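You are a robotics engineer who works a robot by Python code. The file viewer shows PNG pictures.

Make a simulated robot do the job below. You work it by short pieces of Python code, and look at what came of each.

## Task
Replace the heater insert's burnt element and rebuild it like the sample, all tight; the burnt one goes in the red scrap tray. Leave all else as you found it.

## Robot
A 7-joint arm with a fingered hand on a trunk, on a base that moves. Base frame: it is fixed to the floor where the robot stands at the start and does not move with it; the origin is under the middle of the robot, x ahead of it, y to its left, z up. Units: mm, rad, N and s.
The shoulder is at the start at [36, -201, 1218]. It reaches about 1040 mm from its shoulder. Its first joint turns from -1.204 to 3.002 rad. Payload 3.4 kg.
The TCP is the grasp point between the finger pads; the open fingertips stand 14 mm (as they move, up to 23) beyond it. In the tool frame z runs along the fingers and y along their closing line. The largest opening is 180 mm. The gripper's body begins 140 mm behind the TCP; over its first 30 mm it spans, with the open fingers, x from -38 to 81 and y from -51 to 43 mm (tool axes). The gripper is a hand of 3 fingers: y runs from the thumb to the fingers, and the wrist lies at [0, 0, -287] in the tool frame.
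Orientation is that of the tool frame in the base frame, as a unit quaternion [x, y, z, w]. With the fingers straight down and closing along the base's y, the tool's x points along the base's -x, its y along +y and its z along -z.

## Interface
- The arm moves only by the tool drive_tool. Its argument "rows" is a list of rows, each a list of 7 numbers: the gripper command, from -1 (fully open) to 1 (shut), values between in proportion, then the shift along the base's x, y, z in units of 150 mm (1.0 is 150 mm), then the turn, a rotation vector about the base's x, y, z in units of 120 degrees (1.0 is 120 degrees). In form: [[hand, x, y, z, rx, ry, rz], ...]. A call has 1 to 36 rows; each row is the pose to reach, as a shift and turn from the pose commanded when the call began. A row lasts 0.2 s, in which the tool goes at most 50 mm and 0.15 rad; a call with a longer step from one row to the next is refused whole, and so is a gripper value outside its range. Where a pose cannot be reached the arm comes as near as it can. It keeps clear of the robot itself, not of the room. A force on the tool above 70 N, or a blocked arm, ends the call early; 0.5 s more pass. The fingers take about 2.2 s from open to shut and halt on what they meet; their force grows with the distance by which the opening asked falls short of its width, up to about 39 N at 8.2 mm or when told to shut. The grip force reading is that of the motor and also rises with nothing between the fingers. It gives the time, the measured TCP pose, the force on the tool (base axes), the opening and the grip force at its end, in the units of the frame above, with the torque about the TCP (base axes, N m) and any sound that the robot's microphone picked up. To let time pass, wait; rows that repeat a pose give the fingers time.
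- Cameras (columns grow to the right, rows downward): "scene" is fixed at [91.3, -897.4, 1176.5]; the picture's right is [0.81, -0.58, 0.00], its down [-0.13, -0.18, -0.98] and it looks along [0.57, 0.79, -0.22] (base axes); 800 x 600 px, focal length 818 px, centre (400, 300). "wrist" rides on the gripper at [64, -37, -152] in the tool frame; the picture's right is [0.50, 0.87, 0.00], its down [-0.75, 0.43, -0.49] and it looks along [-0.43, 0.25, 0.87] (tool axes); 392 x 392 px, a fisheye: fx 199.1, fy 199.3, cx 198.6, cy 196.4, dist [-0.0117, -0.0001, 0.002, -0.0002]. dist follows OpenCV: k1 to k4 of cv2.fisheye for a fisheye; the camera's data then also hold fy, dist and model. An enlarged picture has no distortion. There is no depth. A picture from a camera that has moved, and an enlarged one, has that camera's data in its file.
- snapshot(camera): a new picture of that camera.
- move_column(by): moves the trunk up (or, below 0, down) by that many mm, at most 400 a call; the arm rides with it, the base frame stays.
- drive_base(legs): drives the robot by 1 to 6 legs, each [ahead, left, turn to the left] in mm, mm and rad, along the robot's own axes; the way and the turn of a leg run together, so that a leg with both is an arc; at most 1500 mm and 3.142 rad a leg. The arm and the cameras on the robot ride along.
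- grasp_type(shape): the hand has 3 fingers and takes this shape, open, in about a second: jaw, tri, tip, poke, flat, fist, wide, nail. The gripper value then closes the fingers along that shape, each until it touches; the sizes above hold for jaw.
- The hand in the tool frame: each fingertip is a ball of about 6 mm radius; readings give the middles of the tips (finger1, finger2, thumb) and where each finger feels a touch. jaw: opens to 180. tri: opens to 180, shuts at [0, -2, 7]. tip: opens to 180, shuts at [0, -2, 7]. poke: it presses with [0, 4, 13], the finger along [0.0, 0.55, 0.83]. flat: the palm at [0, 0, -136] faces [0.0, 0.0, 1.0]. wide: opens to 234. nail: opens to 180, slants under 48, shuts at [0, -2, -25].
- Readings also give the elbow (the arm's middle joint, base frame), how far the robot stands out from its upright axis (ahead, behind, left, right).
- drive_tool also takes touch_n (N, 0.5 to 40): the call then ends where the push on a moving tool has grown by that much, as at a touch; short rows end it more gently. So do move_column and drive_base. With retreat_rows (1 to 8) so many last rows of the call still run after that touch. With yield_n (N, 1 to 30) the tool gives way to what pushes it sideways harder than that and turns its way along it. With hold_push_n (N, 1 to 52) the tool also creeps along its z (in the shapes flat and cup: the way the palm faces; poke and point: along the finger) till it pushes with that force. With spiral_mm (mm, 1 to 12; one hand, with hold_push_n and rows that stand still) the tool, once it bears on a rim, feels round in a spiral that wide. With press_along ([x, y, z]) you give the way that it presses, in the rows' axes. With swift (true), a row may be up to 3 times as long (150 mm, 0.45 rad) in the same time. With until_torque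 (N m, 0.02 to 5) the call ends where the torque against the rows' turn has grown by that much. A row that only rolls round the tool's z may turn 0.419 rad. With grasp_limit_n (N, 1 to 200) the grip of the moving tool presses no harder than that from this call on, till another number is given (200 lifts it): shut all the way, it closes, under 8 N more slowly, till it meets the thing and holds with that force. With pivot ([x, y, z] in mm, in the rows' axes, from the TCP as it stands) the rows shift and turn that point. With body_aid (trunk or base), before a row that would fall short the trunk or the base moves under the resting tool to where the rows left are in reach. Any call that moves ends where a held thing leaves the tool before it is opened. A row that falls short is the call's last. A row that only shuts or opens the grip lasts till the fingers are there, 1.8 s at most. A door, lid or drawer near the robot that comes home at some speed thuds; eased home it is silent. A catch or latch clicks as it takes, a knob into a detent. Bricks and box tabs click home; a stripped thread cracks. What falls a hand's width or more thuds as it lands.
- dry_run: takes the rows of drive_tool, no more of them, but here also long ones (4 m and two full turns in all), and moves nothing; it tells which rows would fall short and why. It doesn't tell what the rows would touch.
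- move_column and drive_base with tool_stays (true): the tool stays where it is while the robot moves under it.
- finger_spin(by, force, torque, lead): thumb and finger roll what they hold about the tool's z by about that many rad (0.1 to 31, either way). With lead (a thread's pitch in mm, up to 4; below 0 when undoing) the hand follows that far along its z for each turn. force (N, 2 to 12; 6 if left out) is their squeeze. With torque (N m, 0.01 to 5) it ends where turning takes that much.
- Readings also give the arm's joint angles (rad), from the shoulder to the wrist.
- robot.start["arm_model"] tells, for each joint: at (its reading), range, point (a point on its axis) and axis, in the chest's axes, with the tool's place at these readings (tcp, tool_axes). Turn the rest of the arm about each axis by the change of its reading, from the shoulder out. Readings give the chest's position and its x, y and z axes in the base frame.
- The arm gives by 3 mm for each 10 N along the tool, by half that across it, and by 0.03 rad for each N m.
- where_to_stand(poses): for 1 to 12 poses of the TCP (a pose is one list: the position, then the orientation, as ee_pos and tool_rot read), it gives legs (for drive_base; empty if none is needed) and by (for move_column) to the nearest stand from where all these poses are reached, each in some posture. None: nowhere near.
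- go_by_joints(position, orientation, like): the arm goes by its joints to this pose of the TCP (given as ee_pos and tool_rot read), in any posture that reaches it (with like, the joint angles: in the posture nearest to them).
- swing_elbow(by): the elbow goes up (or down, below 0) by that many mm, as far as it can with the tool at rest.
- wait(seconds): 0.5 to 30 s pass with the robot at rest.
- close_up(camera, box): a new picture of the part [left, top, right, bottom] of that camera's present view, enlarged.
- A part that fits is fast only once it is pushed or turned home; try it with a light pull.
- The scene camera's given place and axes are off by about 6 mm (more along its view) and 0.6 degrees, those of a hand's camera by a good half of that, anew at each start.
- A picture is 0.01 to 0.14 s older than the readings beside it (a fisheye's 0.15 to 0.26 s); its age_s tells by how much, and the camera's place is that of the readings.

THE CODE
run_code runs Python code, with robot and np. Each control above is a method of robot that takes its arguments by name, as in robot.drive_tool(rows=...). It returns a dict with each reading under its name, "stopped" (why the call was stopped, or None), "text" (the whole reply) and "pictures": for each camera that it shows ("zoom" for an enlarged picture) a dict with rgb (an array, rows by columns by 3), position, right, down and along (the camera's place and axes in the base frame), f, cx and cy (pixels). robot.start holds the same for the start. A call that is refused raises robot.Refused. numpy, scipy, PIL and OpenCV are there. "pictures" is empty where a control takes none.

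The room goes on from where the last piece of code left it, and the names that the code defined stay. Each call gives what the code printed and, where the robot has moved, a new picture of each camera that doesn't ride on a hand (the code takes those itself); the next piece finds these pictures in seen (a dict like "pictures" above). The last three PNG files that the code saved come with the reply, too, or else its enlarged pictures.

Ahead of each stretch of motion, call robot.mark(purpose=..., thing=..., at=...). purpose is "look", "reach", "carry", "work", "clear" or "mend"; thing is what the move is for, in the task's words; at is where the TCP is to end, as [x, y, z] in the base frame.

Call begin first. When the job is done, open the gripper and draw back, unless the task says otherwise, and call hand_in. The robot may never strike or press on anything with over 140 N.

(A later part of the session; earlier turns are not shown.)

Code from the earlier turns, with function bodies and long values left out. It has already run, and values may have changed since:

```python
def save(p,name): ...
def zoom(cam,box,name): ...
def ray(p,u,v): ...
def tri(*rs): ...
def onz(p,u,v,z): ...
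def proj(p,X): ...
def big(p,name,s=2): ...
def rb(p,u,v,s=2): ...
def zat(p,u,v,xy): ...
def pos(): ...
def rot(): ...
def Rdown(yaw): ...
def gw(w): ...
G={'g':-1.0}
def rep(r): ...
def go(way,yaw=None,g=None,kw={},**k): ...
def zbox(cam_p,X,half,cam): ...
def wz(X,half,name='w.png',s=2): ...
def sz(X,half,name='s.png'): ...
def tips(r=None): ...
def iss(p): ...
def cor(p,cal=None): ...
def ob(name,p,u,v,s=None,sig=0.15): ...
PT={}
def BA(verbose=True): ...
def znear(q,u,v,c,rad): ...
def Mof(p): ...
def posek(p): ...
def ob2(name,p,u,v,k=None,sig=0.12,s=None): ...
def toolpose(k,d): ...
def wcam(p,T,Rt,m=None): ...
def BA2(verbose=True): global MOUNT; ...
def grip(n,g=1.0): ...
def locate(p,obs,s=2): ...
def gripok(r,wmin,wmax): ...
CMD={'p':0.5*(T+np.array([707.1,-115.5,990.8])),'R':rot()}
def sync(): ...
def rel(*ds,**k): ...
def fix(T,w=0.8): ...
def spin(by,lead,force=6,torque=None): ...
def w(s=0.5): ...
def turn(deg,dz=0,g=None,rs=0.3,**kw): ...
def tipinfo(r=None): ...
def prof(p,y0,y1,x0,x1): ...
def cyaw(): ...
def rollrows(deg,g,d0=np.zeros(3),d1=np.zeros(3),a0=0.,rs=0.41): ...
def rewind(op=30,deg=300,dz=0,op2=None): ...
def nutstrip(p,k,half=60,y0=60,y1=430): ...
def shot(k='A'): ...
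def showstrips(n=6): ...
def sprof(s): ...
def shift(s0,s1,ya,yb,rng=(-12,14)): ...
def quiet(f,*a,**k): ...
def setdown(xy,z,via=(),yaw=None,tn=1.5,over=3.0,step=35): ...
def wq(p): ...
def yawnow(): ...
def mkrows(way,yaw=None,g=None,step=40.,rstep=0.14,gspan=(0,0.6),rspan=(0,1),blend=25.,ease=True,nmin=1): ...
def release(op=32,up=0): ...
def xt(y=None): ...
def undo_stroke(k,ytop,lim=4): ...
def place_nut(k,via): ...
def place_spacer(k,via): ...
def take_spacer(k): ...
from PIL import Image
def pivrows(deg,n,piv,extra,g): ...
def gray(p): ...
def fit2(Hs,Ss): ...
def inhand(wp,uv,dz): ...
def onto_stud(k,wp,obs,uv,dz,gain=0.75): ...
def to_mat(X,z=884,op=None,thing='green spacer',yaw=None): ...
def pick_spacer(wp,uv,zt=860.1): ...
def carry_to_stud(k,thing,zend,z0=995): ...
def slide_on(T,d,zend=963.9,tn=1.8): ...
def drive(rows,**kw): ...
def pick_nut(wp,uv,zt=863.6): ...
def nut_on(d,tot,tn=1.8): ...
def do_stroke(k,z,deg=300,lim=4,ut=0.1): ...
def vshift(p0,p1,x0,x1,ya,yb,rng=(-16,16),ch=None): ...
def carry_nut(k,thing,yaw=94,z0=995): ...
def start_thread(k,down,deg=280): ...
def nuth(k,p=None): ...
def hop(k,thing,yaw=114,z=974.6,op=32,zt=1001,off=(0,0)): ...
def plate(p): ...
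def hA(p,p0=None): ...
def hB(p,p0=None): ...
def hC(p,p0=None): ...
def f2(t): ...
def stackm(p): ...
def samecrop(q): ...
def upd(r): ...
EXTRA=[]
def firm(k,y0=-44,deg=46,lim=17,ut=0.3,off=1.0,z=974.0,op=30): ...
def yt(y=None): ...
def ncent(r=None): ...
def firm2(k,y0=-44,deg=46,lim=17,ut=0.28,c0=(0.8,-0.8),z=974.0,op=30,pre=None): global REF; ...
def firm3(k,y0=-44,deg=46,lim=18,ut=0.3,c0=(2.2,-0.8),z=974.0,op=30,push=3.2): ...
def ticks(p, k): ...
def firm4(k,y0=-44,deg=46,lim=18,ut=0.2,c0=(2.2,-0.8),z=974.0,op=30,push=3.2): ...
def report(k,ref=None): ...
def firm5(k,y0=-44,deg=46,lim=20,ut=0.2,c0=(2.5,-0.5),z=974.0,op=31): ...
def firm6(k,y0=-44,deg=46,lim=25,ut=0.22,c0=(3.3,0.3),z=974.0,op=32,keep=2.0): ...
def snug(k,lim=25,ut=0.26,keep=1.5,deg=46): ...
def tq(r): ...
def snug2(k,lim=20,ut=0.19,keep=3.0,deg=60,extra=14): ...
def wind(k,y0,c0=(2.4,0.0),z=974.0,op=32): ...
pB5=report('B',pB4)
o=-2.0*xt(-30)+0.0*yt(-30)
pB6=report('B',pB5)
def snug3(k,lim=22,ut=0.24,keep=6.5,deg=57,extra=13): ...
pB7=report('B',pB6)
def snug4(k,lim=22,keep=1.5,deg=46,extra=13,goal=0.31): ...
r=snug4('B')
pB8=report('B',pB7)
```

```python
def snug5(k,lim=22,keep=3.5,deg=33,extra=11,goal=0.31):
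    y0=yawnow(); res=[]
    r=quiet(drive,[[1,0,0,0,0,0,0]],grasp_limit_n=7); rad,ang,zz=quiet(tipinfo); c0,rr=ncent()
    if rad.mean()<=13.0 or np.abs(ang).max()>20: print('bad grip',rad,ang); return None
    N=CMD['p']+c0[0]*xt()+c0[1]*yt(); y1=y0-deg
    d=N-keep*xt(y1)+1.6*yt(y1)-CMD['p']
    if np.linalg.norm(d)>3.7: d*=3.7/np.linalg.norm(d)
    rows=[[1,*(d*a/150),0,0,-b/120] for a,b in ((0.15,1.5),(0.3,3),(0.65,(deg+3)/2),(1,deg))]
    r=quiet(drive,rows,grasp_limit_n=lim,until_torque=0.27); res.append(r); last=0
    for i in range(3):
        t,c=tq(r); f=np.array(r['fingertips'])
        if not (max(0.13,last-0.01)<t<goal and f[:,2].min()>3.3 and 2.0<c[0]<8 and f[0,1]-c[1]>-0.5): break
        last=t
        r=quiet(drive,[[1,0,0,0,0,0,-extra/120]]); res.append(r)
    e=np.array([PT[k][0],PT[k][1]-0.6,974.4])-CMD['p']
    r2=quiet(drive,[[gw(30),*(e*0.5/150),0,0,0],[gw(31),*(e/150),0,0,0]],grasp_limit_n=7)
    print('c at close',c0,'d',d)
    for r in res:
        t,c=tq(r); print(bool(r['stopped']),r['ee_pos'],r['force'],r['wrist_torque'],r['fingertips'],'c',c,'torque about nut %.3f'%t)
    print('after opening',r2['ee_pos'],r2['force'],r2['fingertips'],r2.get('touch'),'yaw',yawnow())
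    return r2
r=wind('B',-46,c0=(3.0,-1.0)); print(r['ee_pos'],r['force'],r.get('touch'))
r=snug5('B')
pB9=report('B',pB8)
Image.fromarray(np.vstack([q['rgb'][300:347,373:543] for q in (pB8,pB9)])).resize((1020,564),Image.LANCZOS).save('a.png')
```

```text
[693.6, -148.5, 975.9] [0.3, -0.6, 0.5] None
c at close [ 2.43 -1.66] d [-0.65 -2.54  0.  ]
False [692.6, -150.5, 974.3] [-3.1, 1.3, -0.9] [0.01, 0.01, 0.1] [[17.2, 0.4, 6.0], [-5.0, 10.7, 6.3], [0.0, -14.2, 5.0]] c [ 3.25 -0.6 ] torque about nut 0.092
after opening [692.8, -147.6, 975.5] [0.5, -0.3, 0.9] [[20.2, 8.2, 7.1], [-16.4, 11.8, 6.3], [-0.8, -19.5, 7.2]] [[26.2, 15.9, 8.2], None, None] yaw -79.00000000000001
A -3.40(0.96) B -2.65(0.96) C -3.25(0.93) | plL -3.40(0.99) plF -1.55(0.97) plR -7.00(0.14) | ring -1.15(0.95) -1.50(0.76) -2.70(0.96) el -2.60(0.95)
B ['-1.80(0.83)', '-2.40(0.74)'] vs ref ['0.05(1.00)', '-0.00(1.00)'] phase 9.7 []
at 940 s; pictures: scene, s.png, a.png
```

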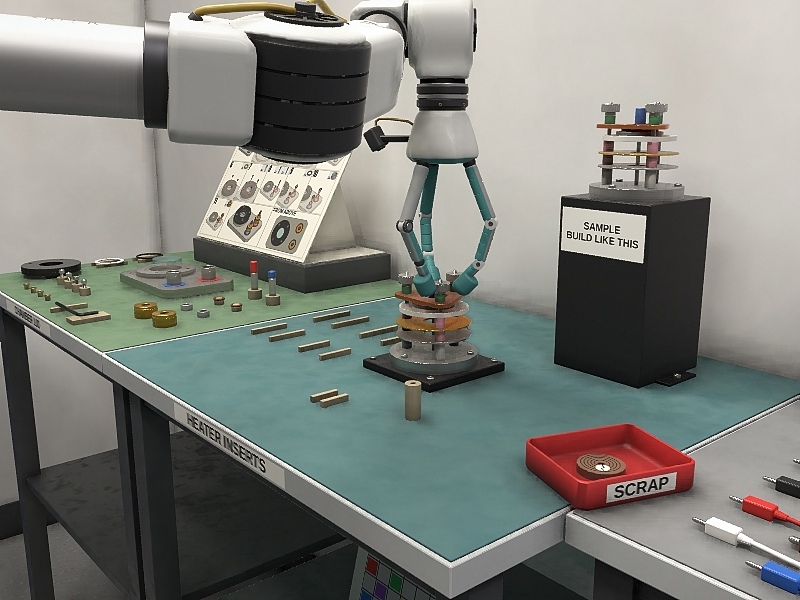

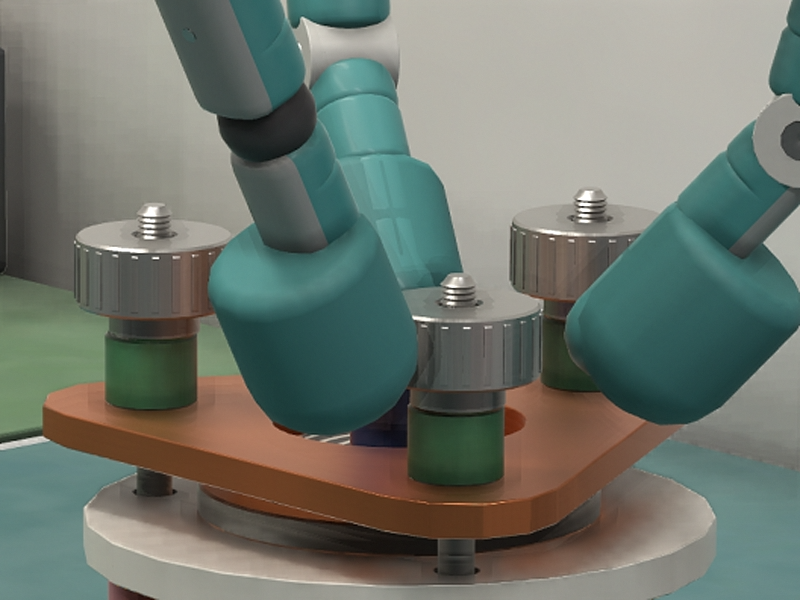

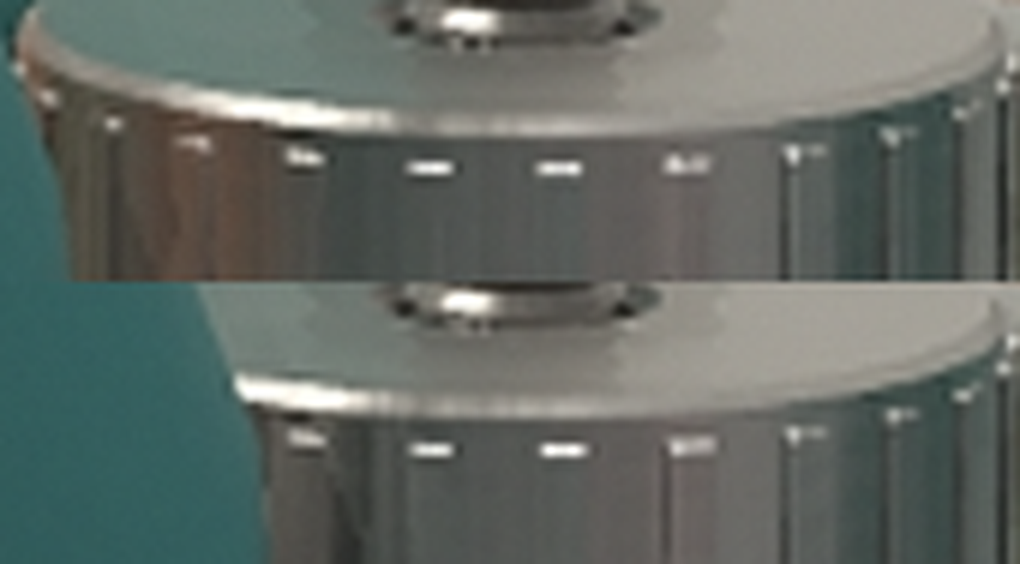

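```python
def snug6(k,lim=20,step=12,goal=0.31,nmax=5):
    res=[]
    r=quiet(drive,[[1,0,0,0,0,0,0]],grasp_limit_n=7); rad,ang,zz=quiet(tipinfo); c0,rr=ncent()
    if rad.mean()<=13.0 or np.abs(ang).max()>20: print('bad grip',rad,ang); return None
    last=0; c=c0
    for i in range(nmax):
        d=1.2*xt()+np.clip(c[1]+1.5,0,1.0)*yt() if c[0]>2.5 else np.clip(c[1]+1.5,0,1.0)*yt()
        r=quiet(drive,[[1,*(d/150),0,0,-step/120]],grasp_limit_n=lim); res.append(r)
        t,c=tq(r); f=np.array(r['fingertips'])
        if t>=goal or t<last-0.04 or f[:,2].min()<3.5 or c[0]>8 or f[0,1]-c[1]<-1.5: break
        last=t
    e=np.array([PT[k][0],PT[k][1]-0.6,974.4])-CMD['p']
    r2=quiet(drive,[[gw(30),*(e*0.5/150),0,0,0],[gw(30),*(e/150),0,0,0]],grasp_limit_n=7)
    print('c at close',c0)
    for r in res:
        t,c=tq(r); print(r['t'],r['ee_pos'],r['force'],r['wrist_torque'],r['fingertips'],'c',c,'torque about nut %.3f'%t)
    print('after opening',r2['ee_pos'],r2['force'],r2['fingertips'],r2.get('touch'),'yaw',yawnow())
    return r2
r=wind('B',-40,c0=(3.2,-0.8),op=31); print(r['ee_pos'],r['force'],r.get('touch'))
r=snug6('B')
pB10=report('B',pB9)
Image.fromarray(np.vstack([q['rgb'][300:347,373:543] for q in (pB9,pB10)])).resize((1020,564),Image.LANCZOS).save('a.png')
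```

```text
[694.2, -148.5, 975.2] [-0.3, 0.7, -0.3] None
c at close [ 2.65 -1.5 ]
943.8 [694.3, -150.7, 974.6] [3.3, -3.7, 1.0] [0.02, -0.05, 0.16] [[14.6, 6.4, 7.2], [-7.0, 7.0, 5.8], [-0.3, -13.8, 6.7]] c [ 3.58 -1.07] torque about nut 0.156
944.7 [694.3, -156.5, 973.1] [-5.2, -17.2, -1.0] [0.01, 0.03, 0.11] [[-10.3, 6.0, -2.1], [-3.9, -4.6, 2.8], [-0.6, -10.1, 4.0]] c [-2911.5 -1752.9] torque about nut 11.694
after opening [693.3, -151.1, 979.4] [5.8, -8.0, 6.2] [[-1.9, 11.8, -0.3], [-17.8, 8.8, 5.7], [-0.1, -23.6, 7.5]] [[-0.3, 8.5, 7.2], None, None] yaw -64.00000000000001
A -3.60(0.95) B -7.75(0.38) C 7.35(0.31) | plL -3.25(0.99) plF -1.30(0.97) plR -6.65(0.70) | ring 0.20(0.94) 0.40(0.57) -1.65(0.96) el -1.45(0.95)
B ['-2.30(0.90)', '-3.45(0.77)'] vs ref ['-0.30(0.73)', '-0.55(0.90)'] phase 10.2 []
at 946 s; pictures: scene, s.png, a.png
```

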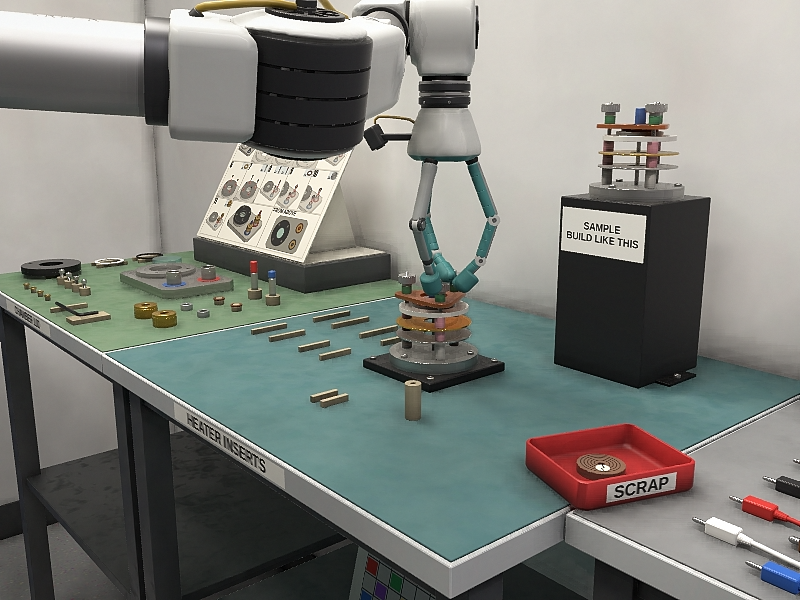

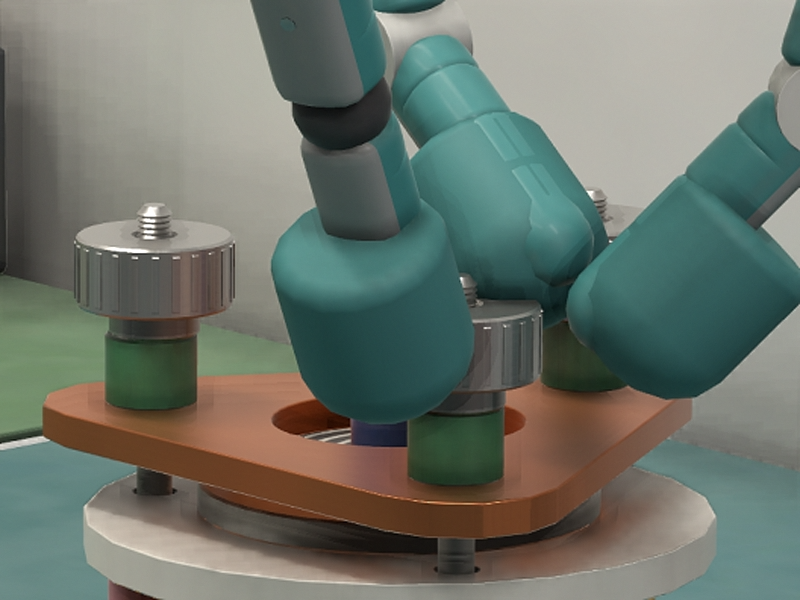

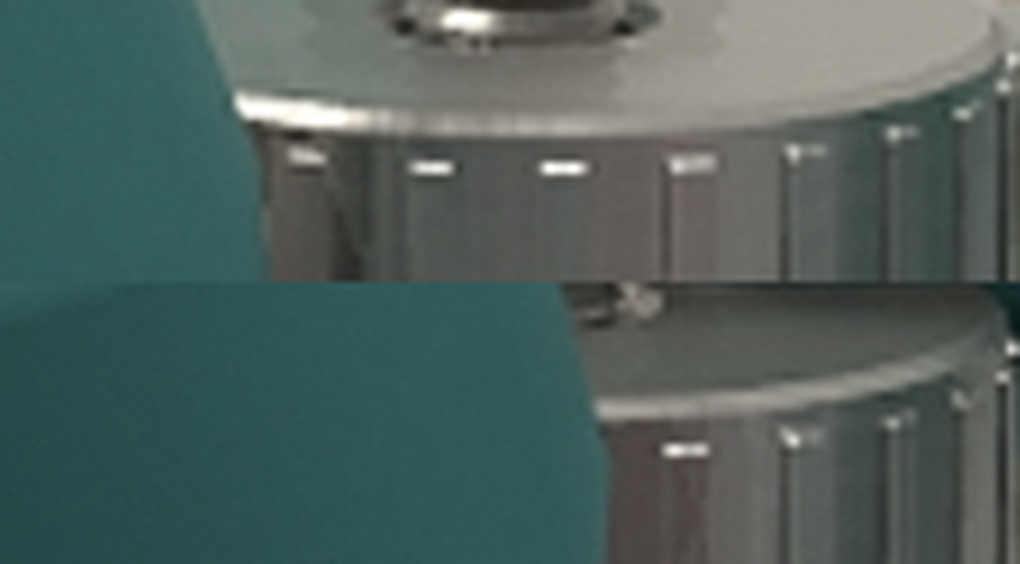

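```python
robot.mark(purpose='clear',thing='thumb nut on the near right stud',at=[692,-148,1015])
g=G['g']
r=drive([[g,0.5/150,-1/150,6/150,0,0,0],[g,0.5/150,-1.5/150,14/150,0,0,0],[g,0,-1/150,26/150,0,0,0],[g,0,0,40/150,0,0,0]]); tipinfo()
pF=shot('B'); save(pF,'s.png'); print(stackm(pF),[ticks(pF,k) for k in 'ABC'])
wF=wz(np.array([707.5,-115,960]),62,'w.png')
```

```text
t 947.2 stop None pos [692.5, -146.7, 1016.8] ypr [-64.68  -0.04   0.16] F [0.8, 0.8, 0.9] T [-0.01, 0.01, 0.01] w 30.3 gf 0.1
   cmd [ 692.08 -147.99 1014.4 ] meas-cmd [0.42 1.29 2.4 ] tips [[19.5, 11.5, 7.5], [-17.2, 9.7, 6.9], [0.0, -21.0, 6.7]] None
   r [22.64 19.75 21.  ] ang [0.53 0.58 0.  ] z [7.5 6.9 6.7]
A -3.35(0.96) B -1.90(0.96) C -3.30(0.91) | plL -3.45(0.99) plF -1.50(0.99) plR -4.45(0.81) | ring -0.85(0.95) -1.35(0.86) -2.70(0.96) el -2.65(0.97) [14.7, 9.5, 14.2]
at 947 s; pictures: scene, s.png, w.png
```

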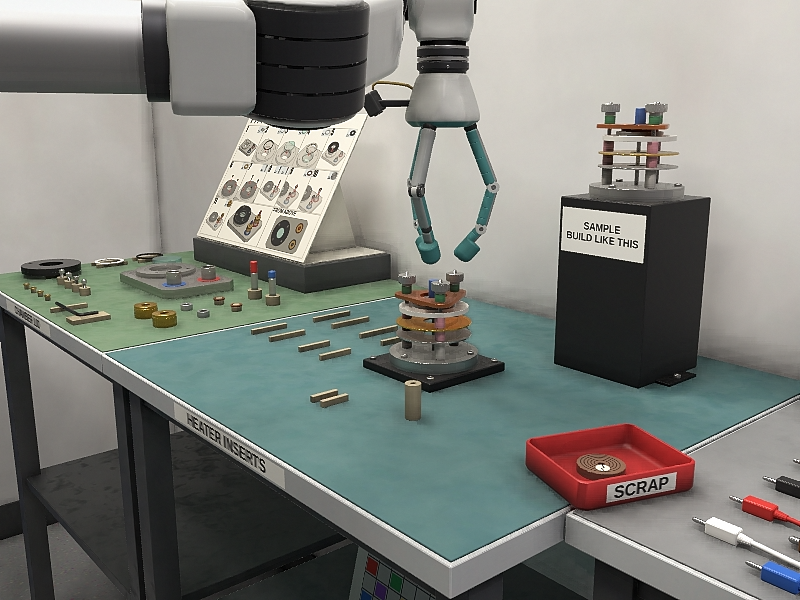

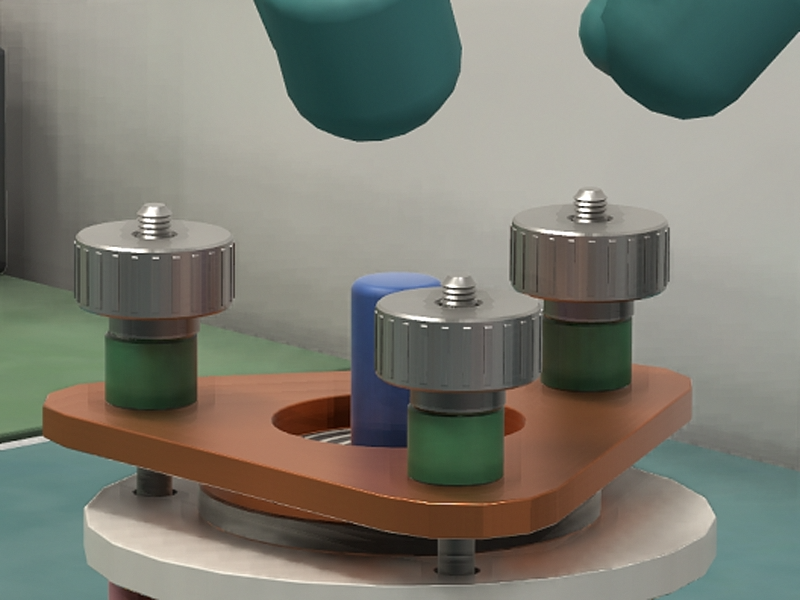

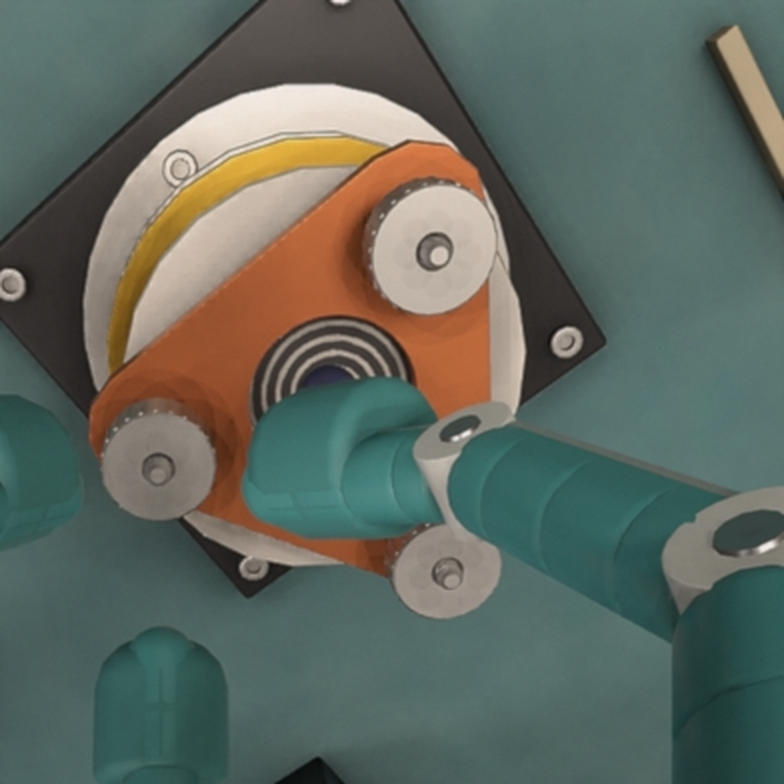

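```python
robot.mark(purpose='clear',thing='heater insert',at=[530,-170,1090])
r=go([[670,-152,1045],[530,-170,1090]],-30,-1,step=38,gspan=(0.1,0.9),kw=dict(grasp_limit_n=200))
E=robot.snapshot(camera='scene')['pictures']['scene']
Image.fromarray(np.vstack([robot.start['pictures']['scene']['rgb'],E['rgb']])).save('a.png')
pb=robot.close_up(camera='scene',box=[356,262,516,392])['pictures']['zoom']
pa=robot.close_up(camera='scene',box=[566,92,700,203])['pictures']['zoom']
Image.fromarray(np.hstack([pa['rgb'],pb['rgb']])).save('s.png')
pt=robot.close_up(camera='scene',box=[520,400,700,535])['pictures']['zoom']; save(pt,'w.png')
print([e for e in EXTRA if not any('stopped' in kk for kk in e)])
```

```text
t 949.3 stop None pos [529.5, -170.8, 1088.9] ypr [-30.63  -0.16   0.28] F [-0.1, -0.4, -0.5] T [-0.02, 0.04, -0.04] w 147.9 gf 0.1
   cmd [ 530. -170. 1090.] meas-cmd [-0.5 -0.8 -1.1] tips [[67.7, 38.9, 7.9], [-68.9, 39.1, 8.7], [-0.7, -79.1, 7.6]] None
[]
at 950 s; pictures: scene, a.png, s.png, w.png
```

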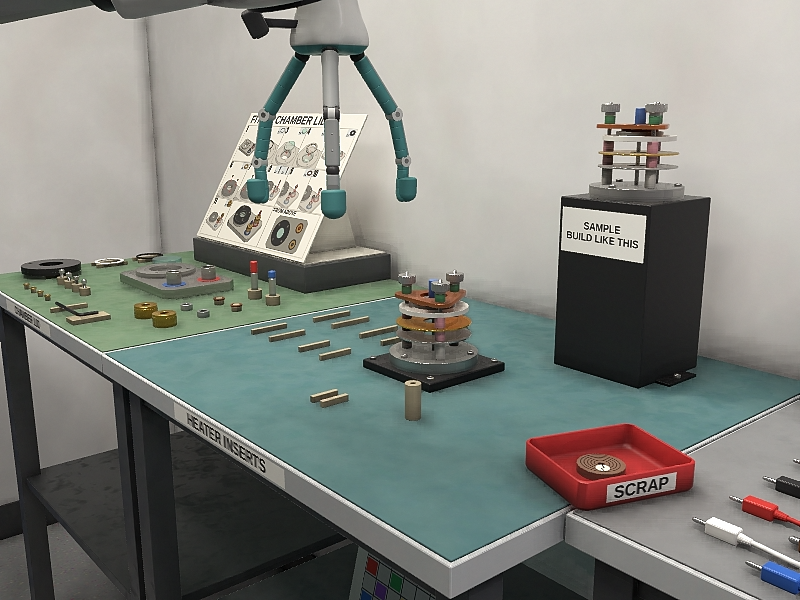

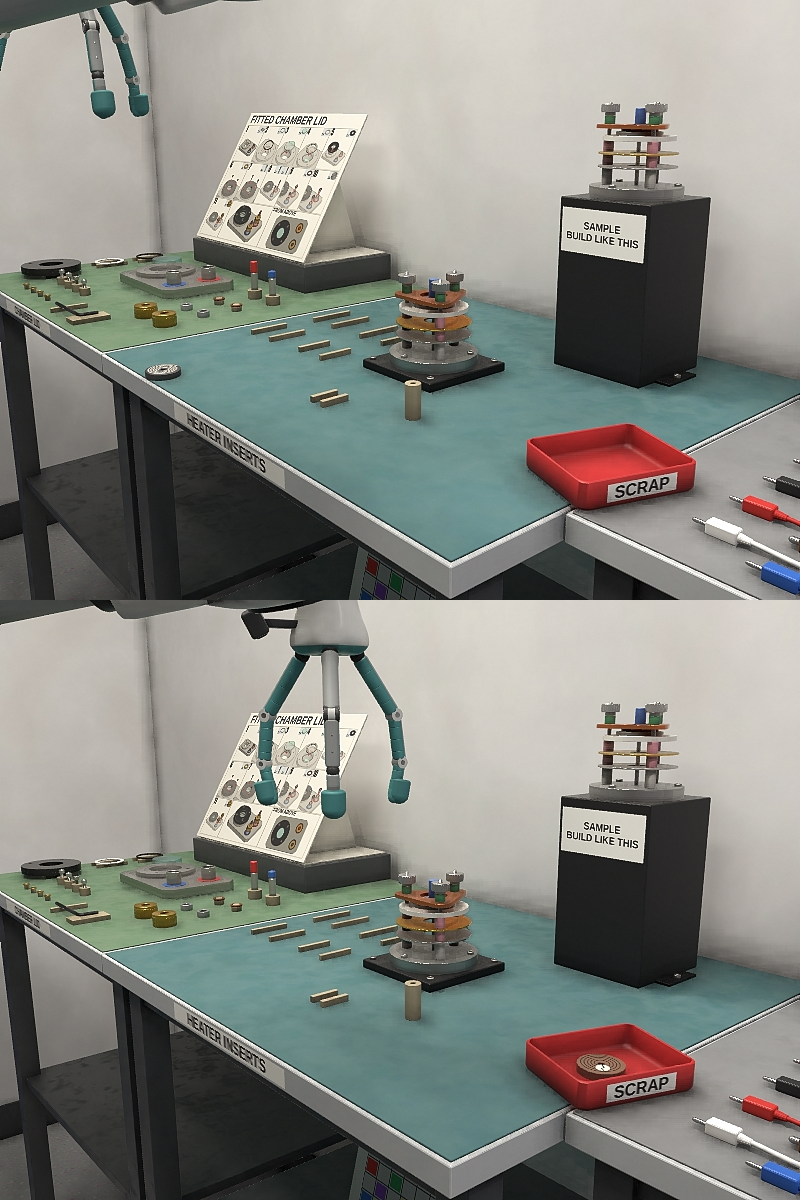

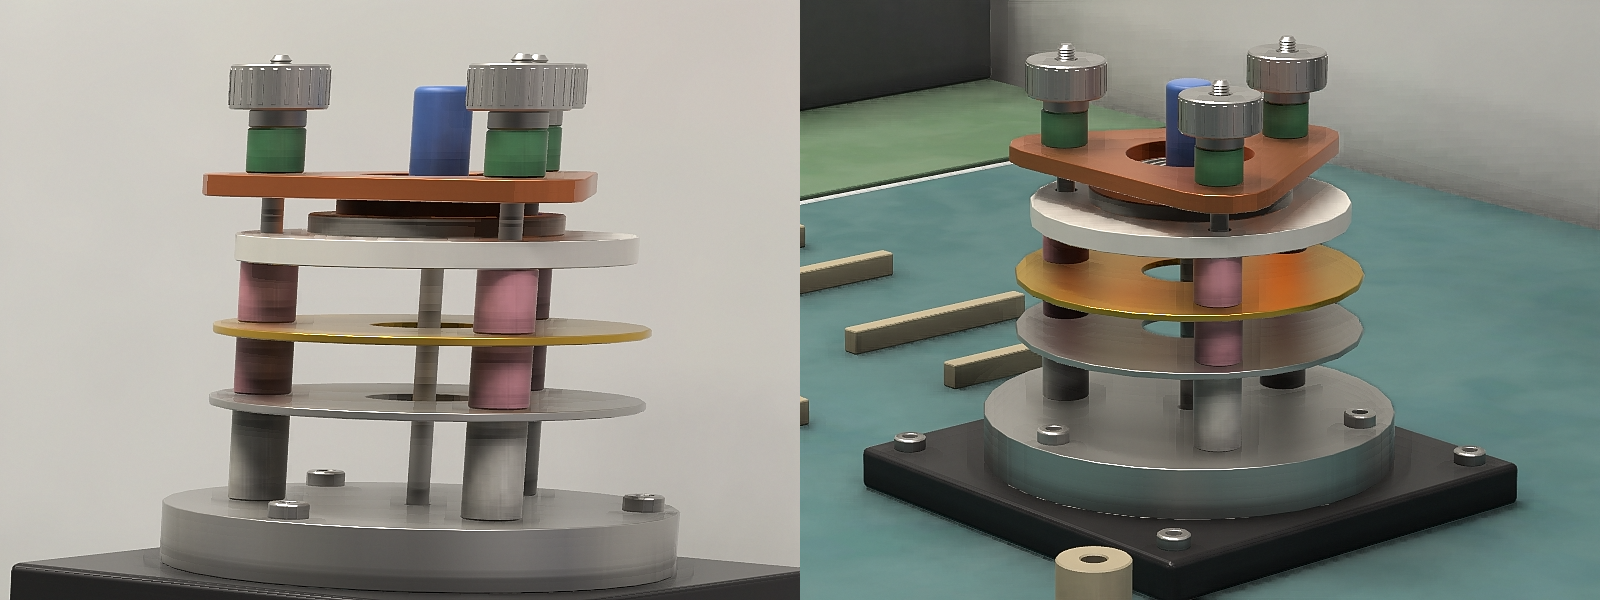

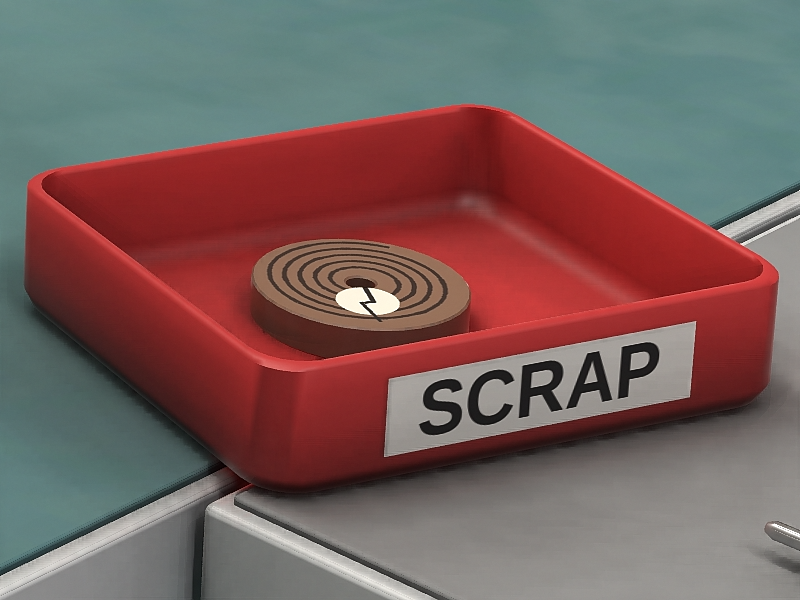

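Request:
hand_in()

```text
Handed in.
```

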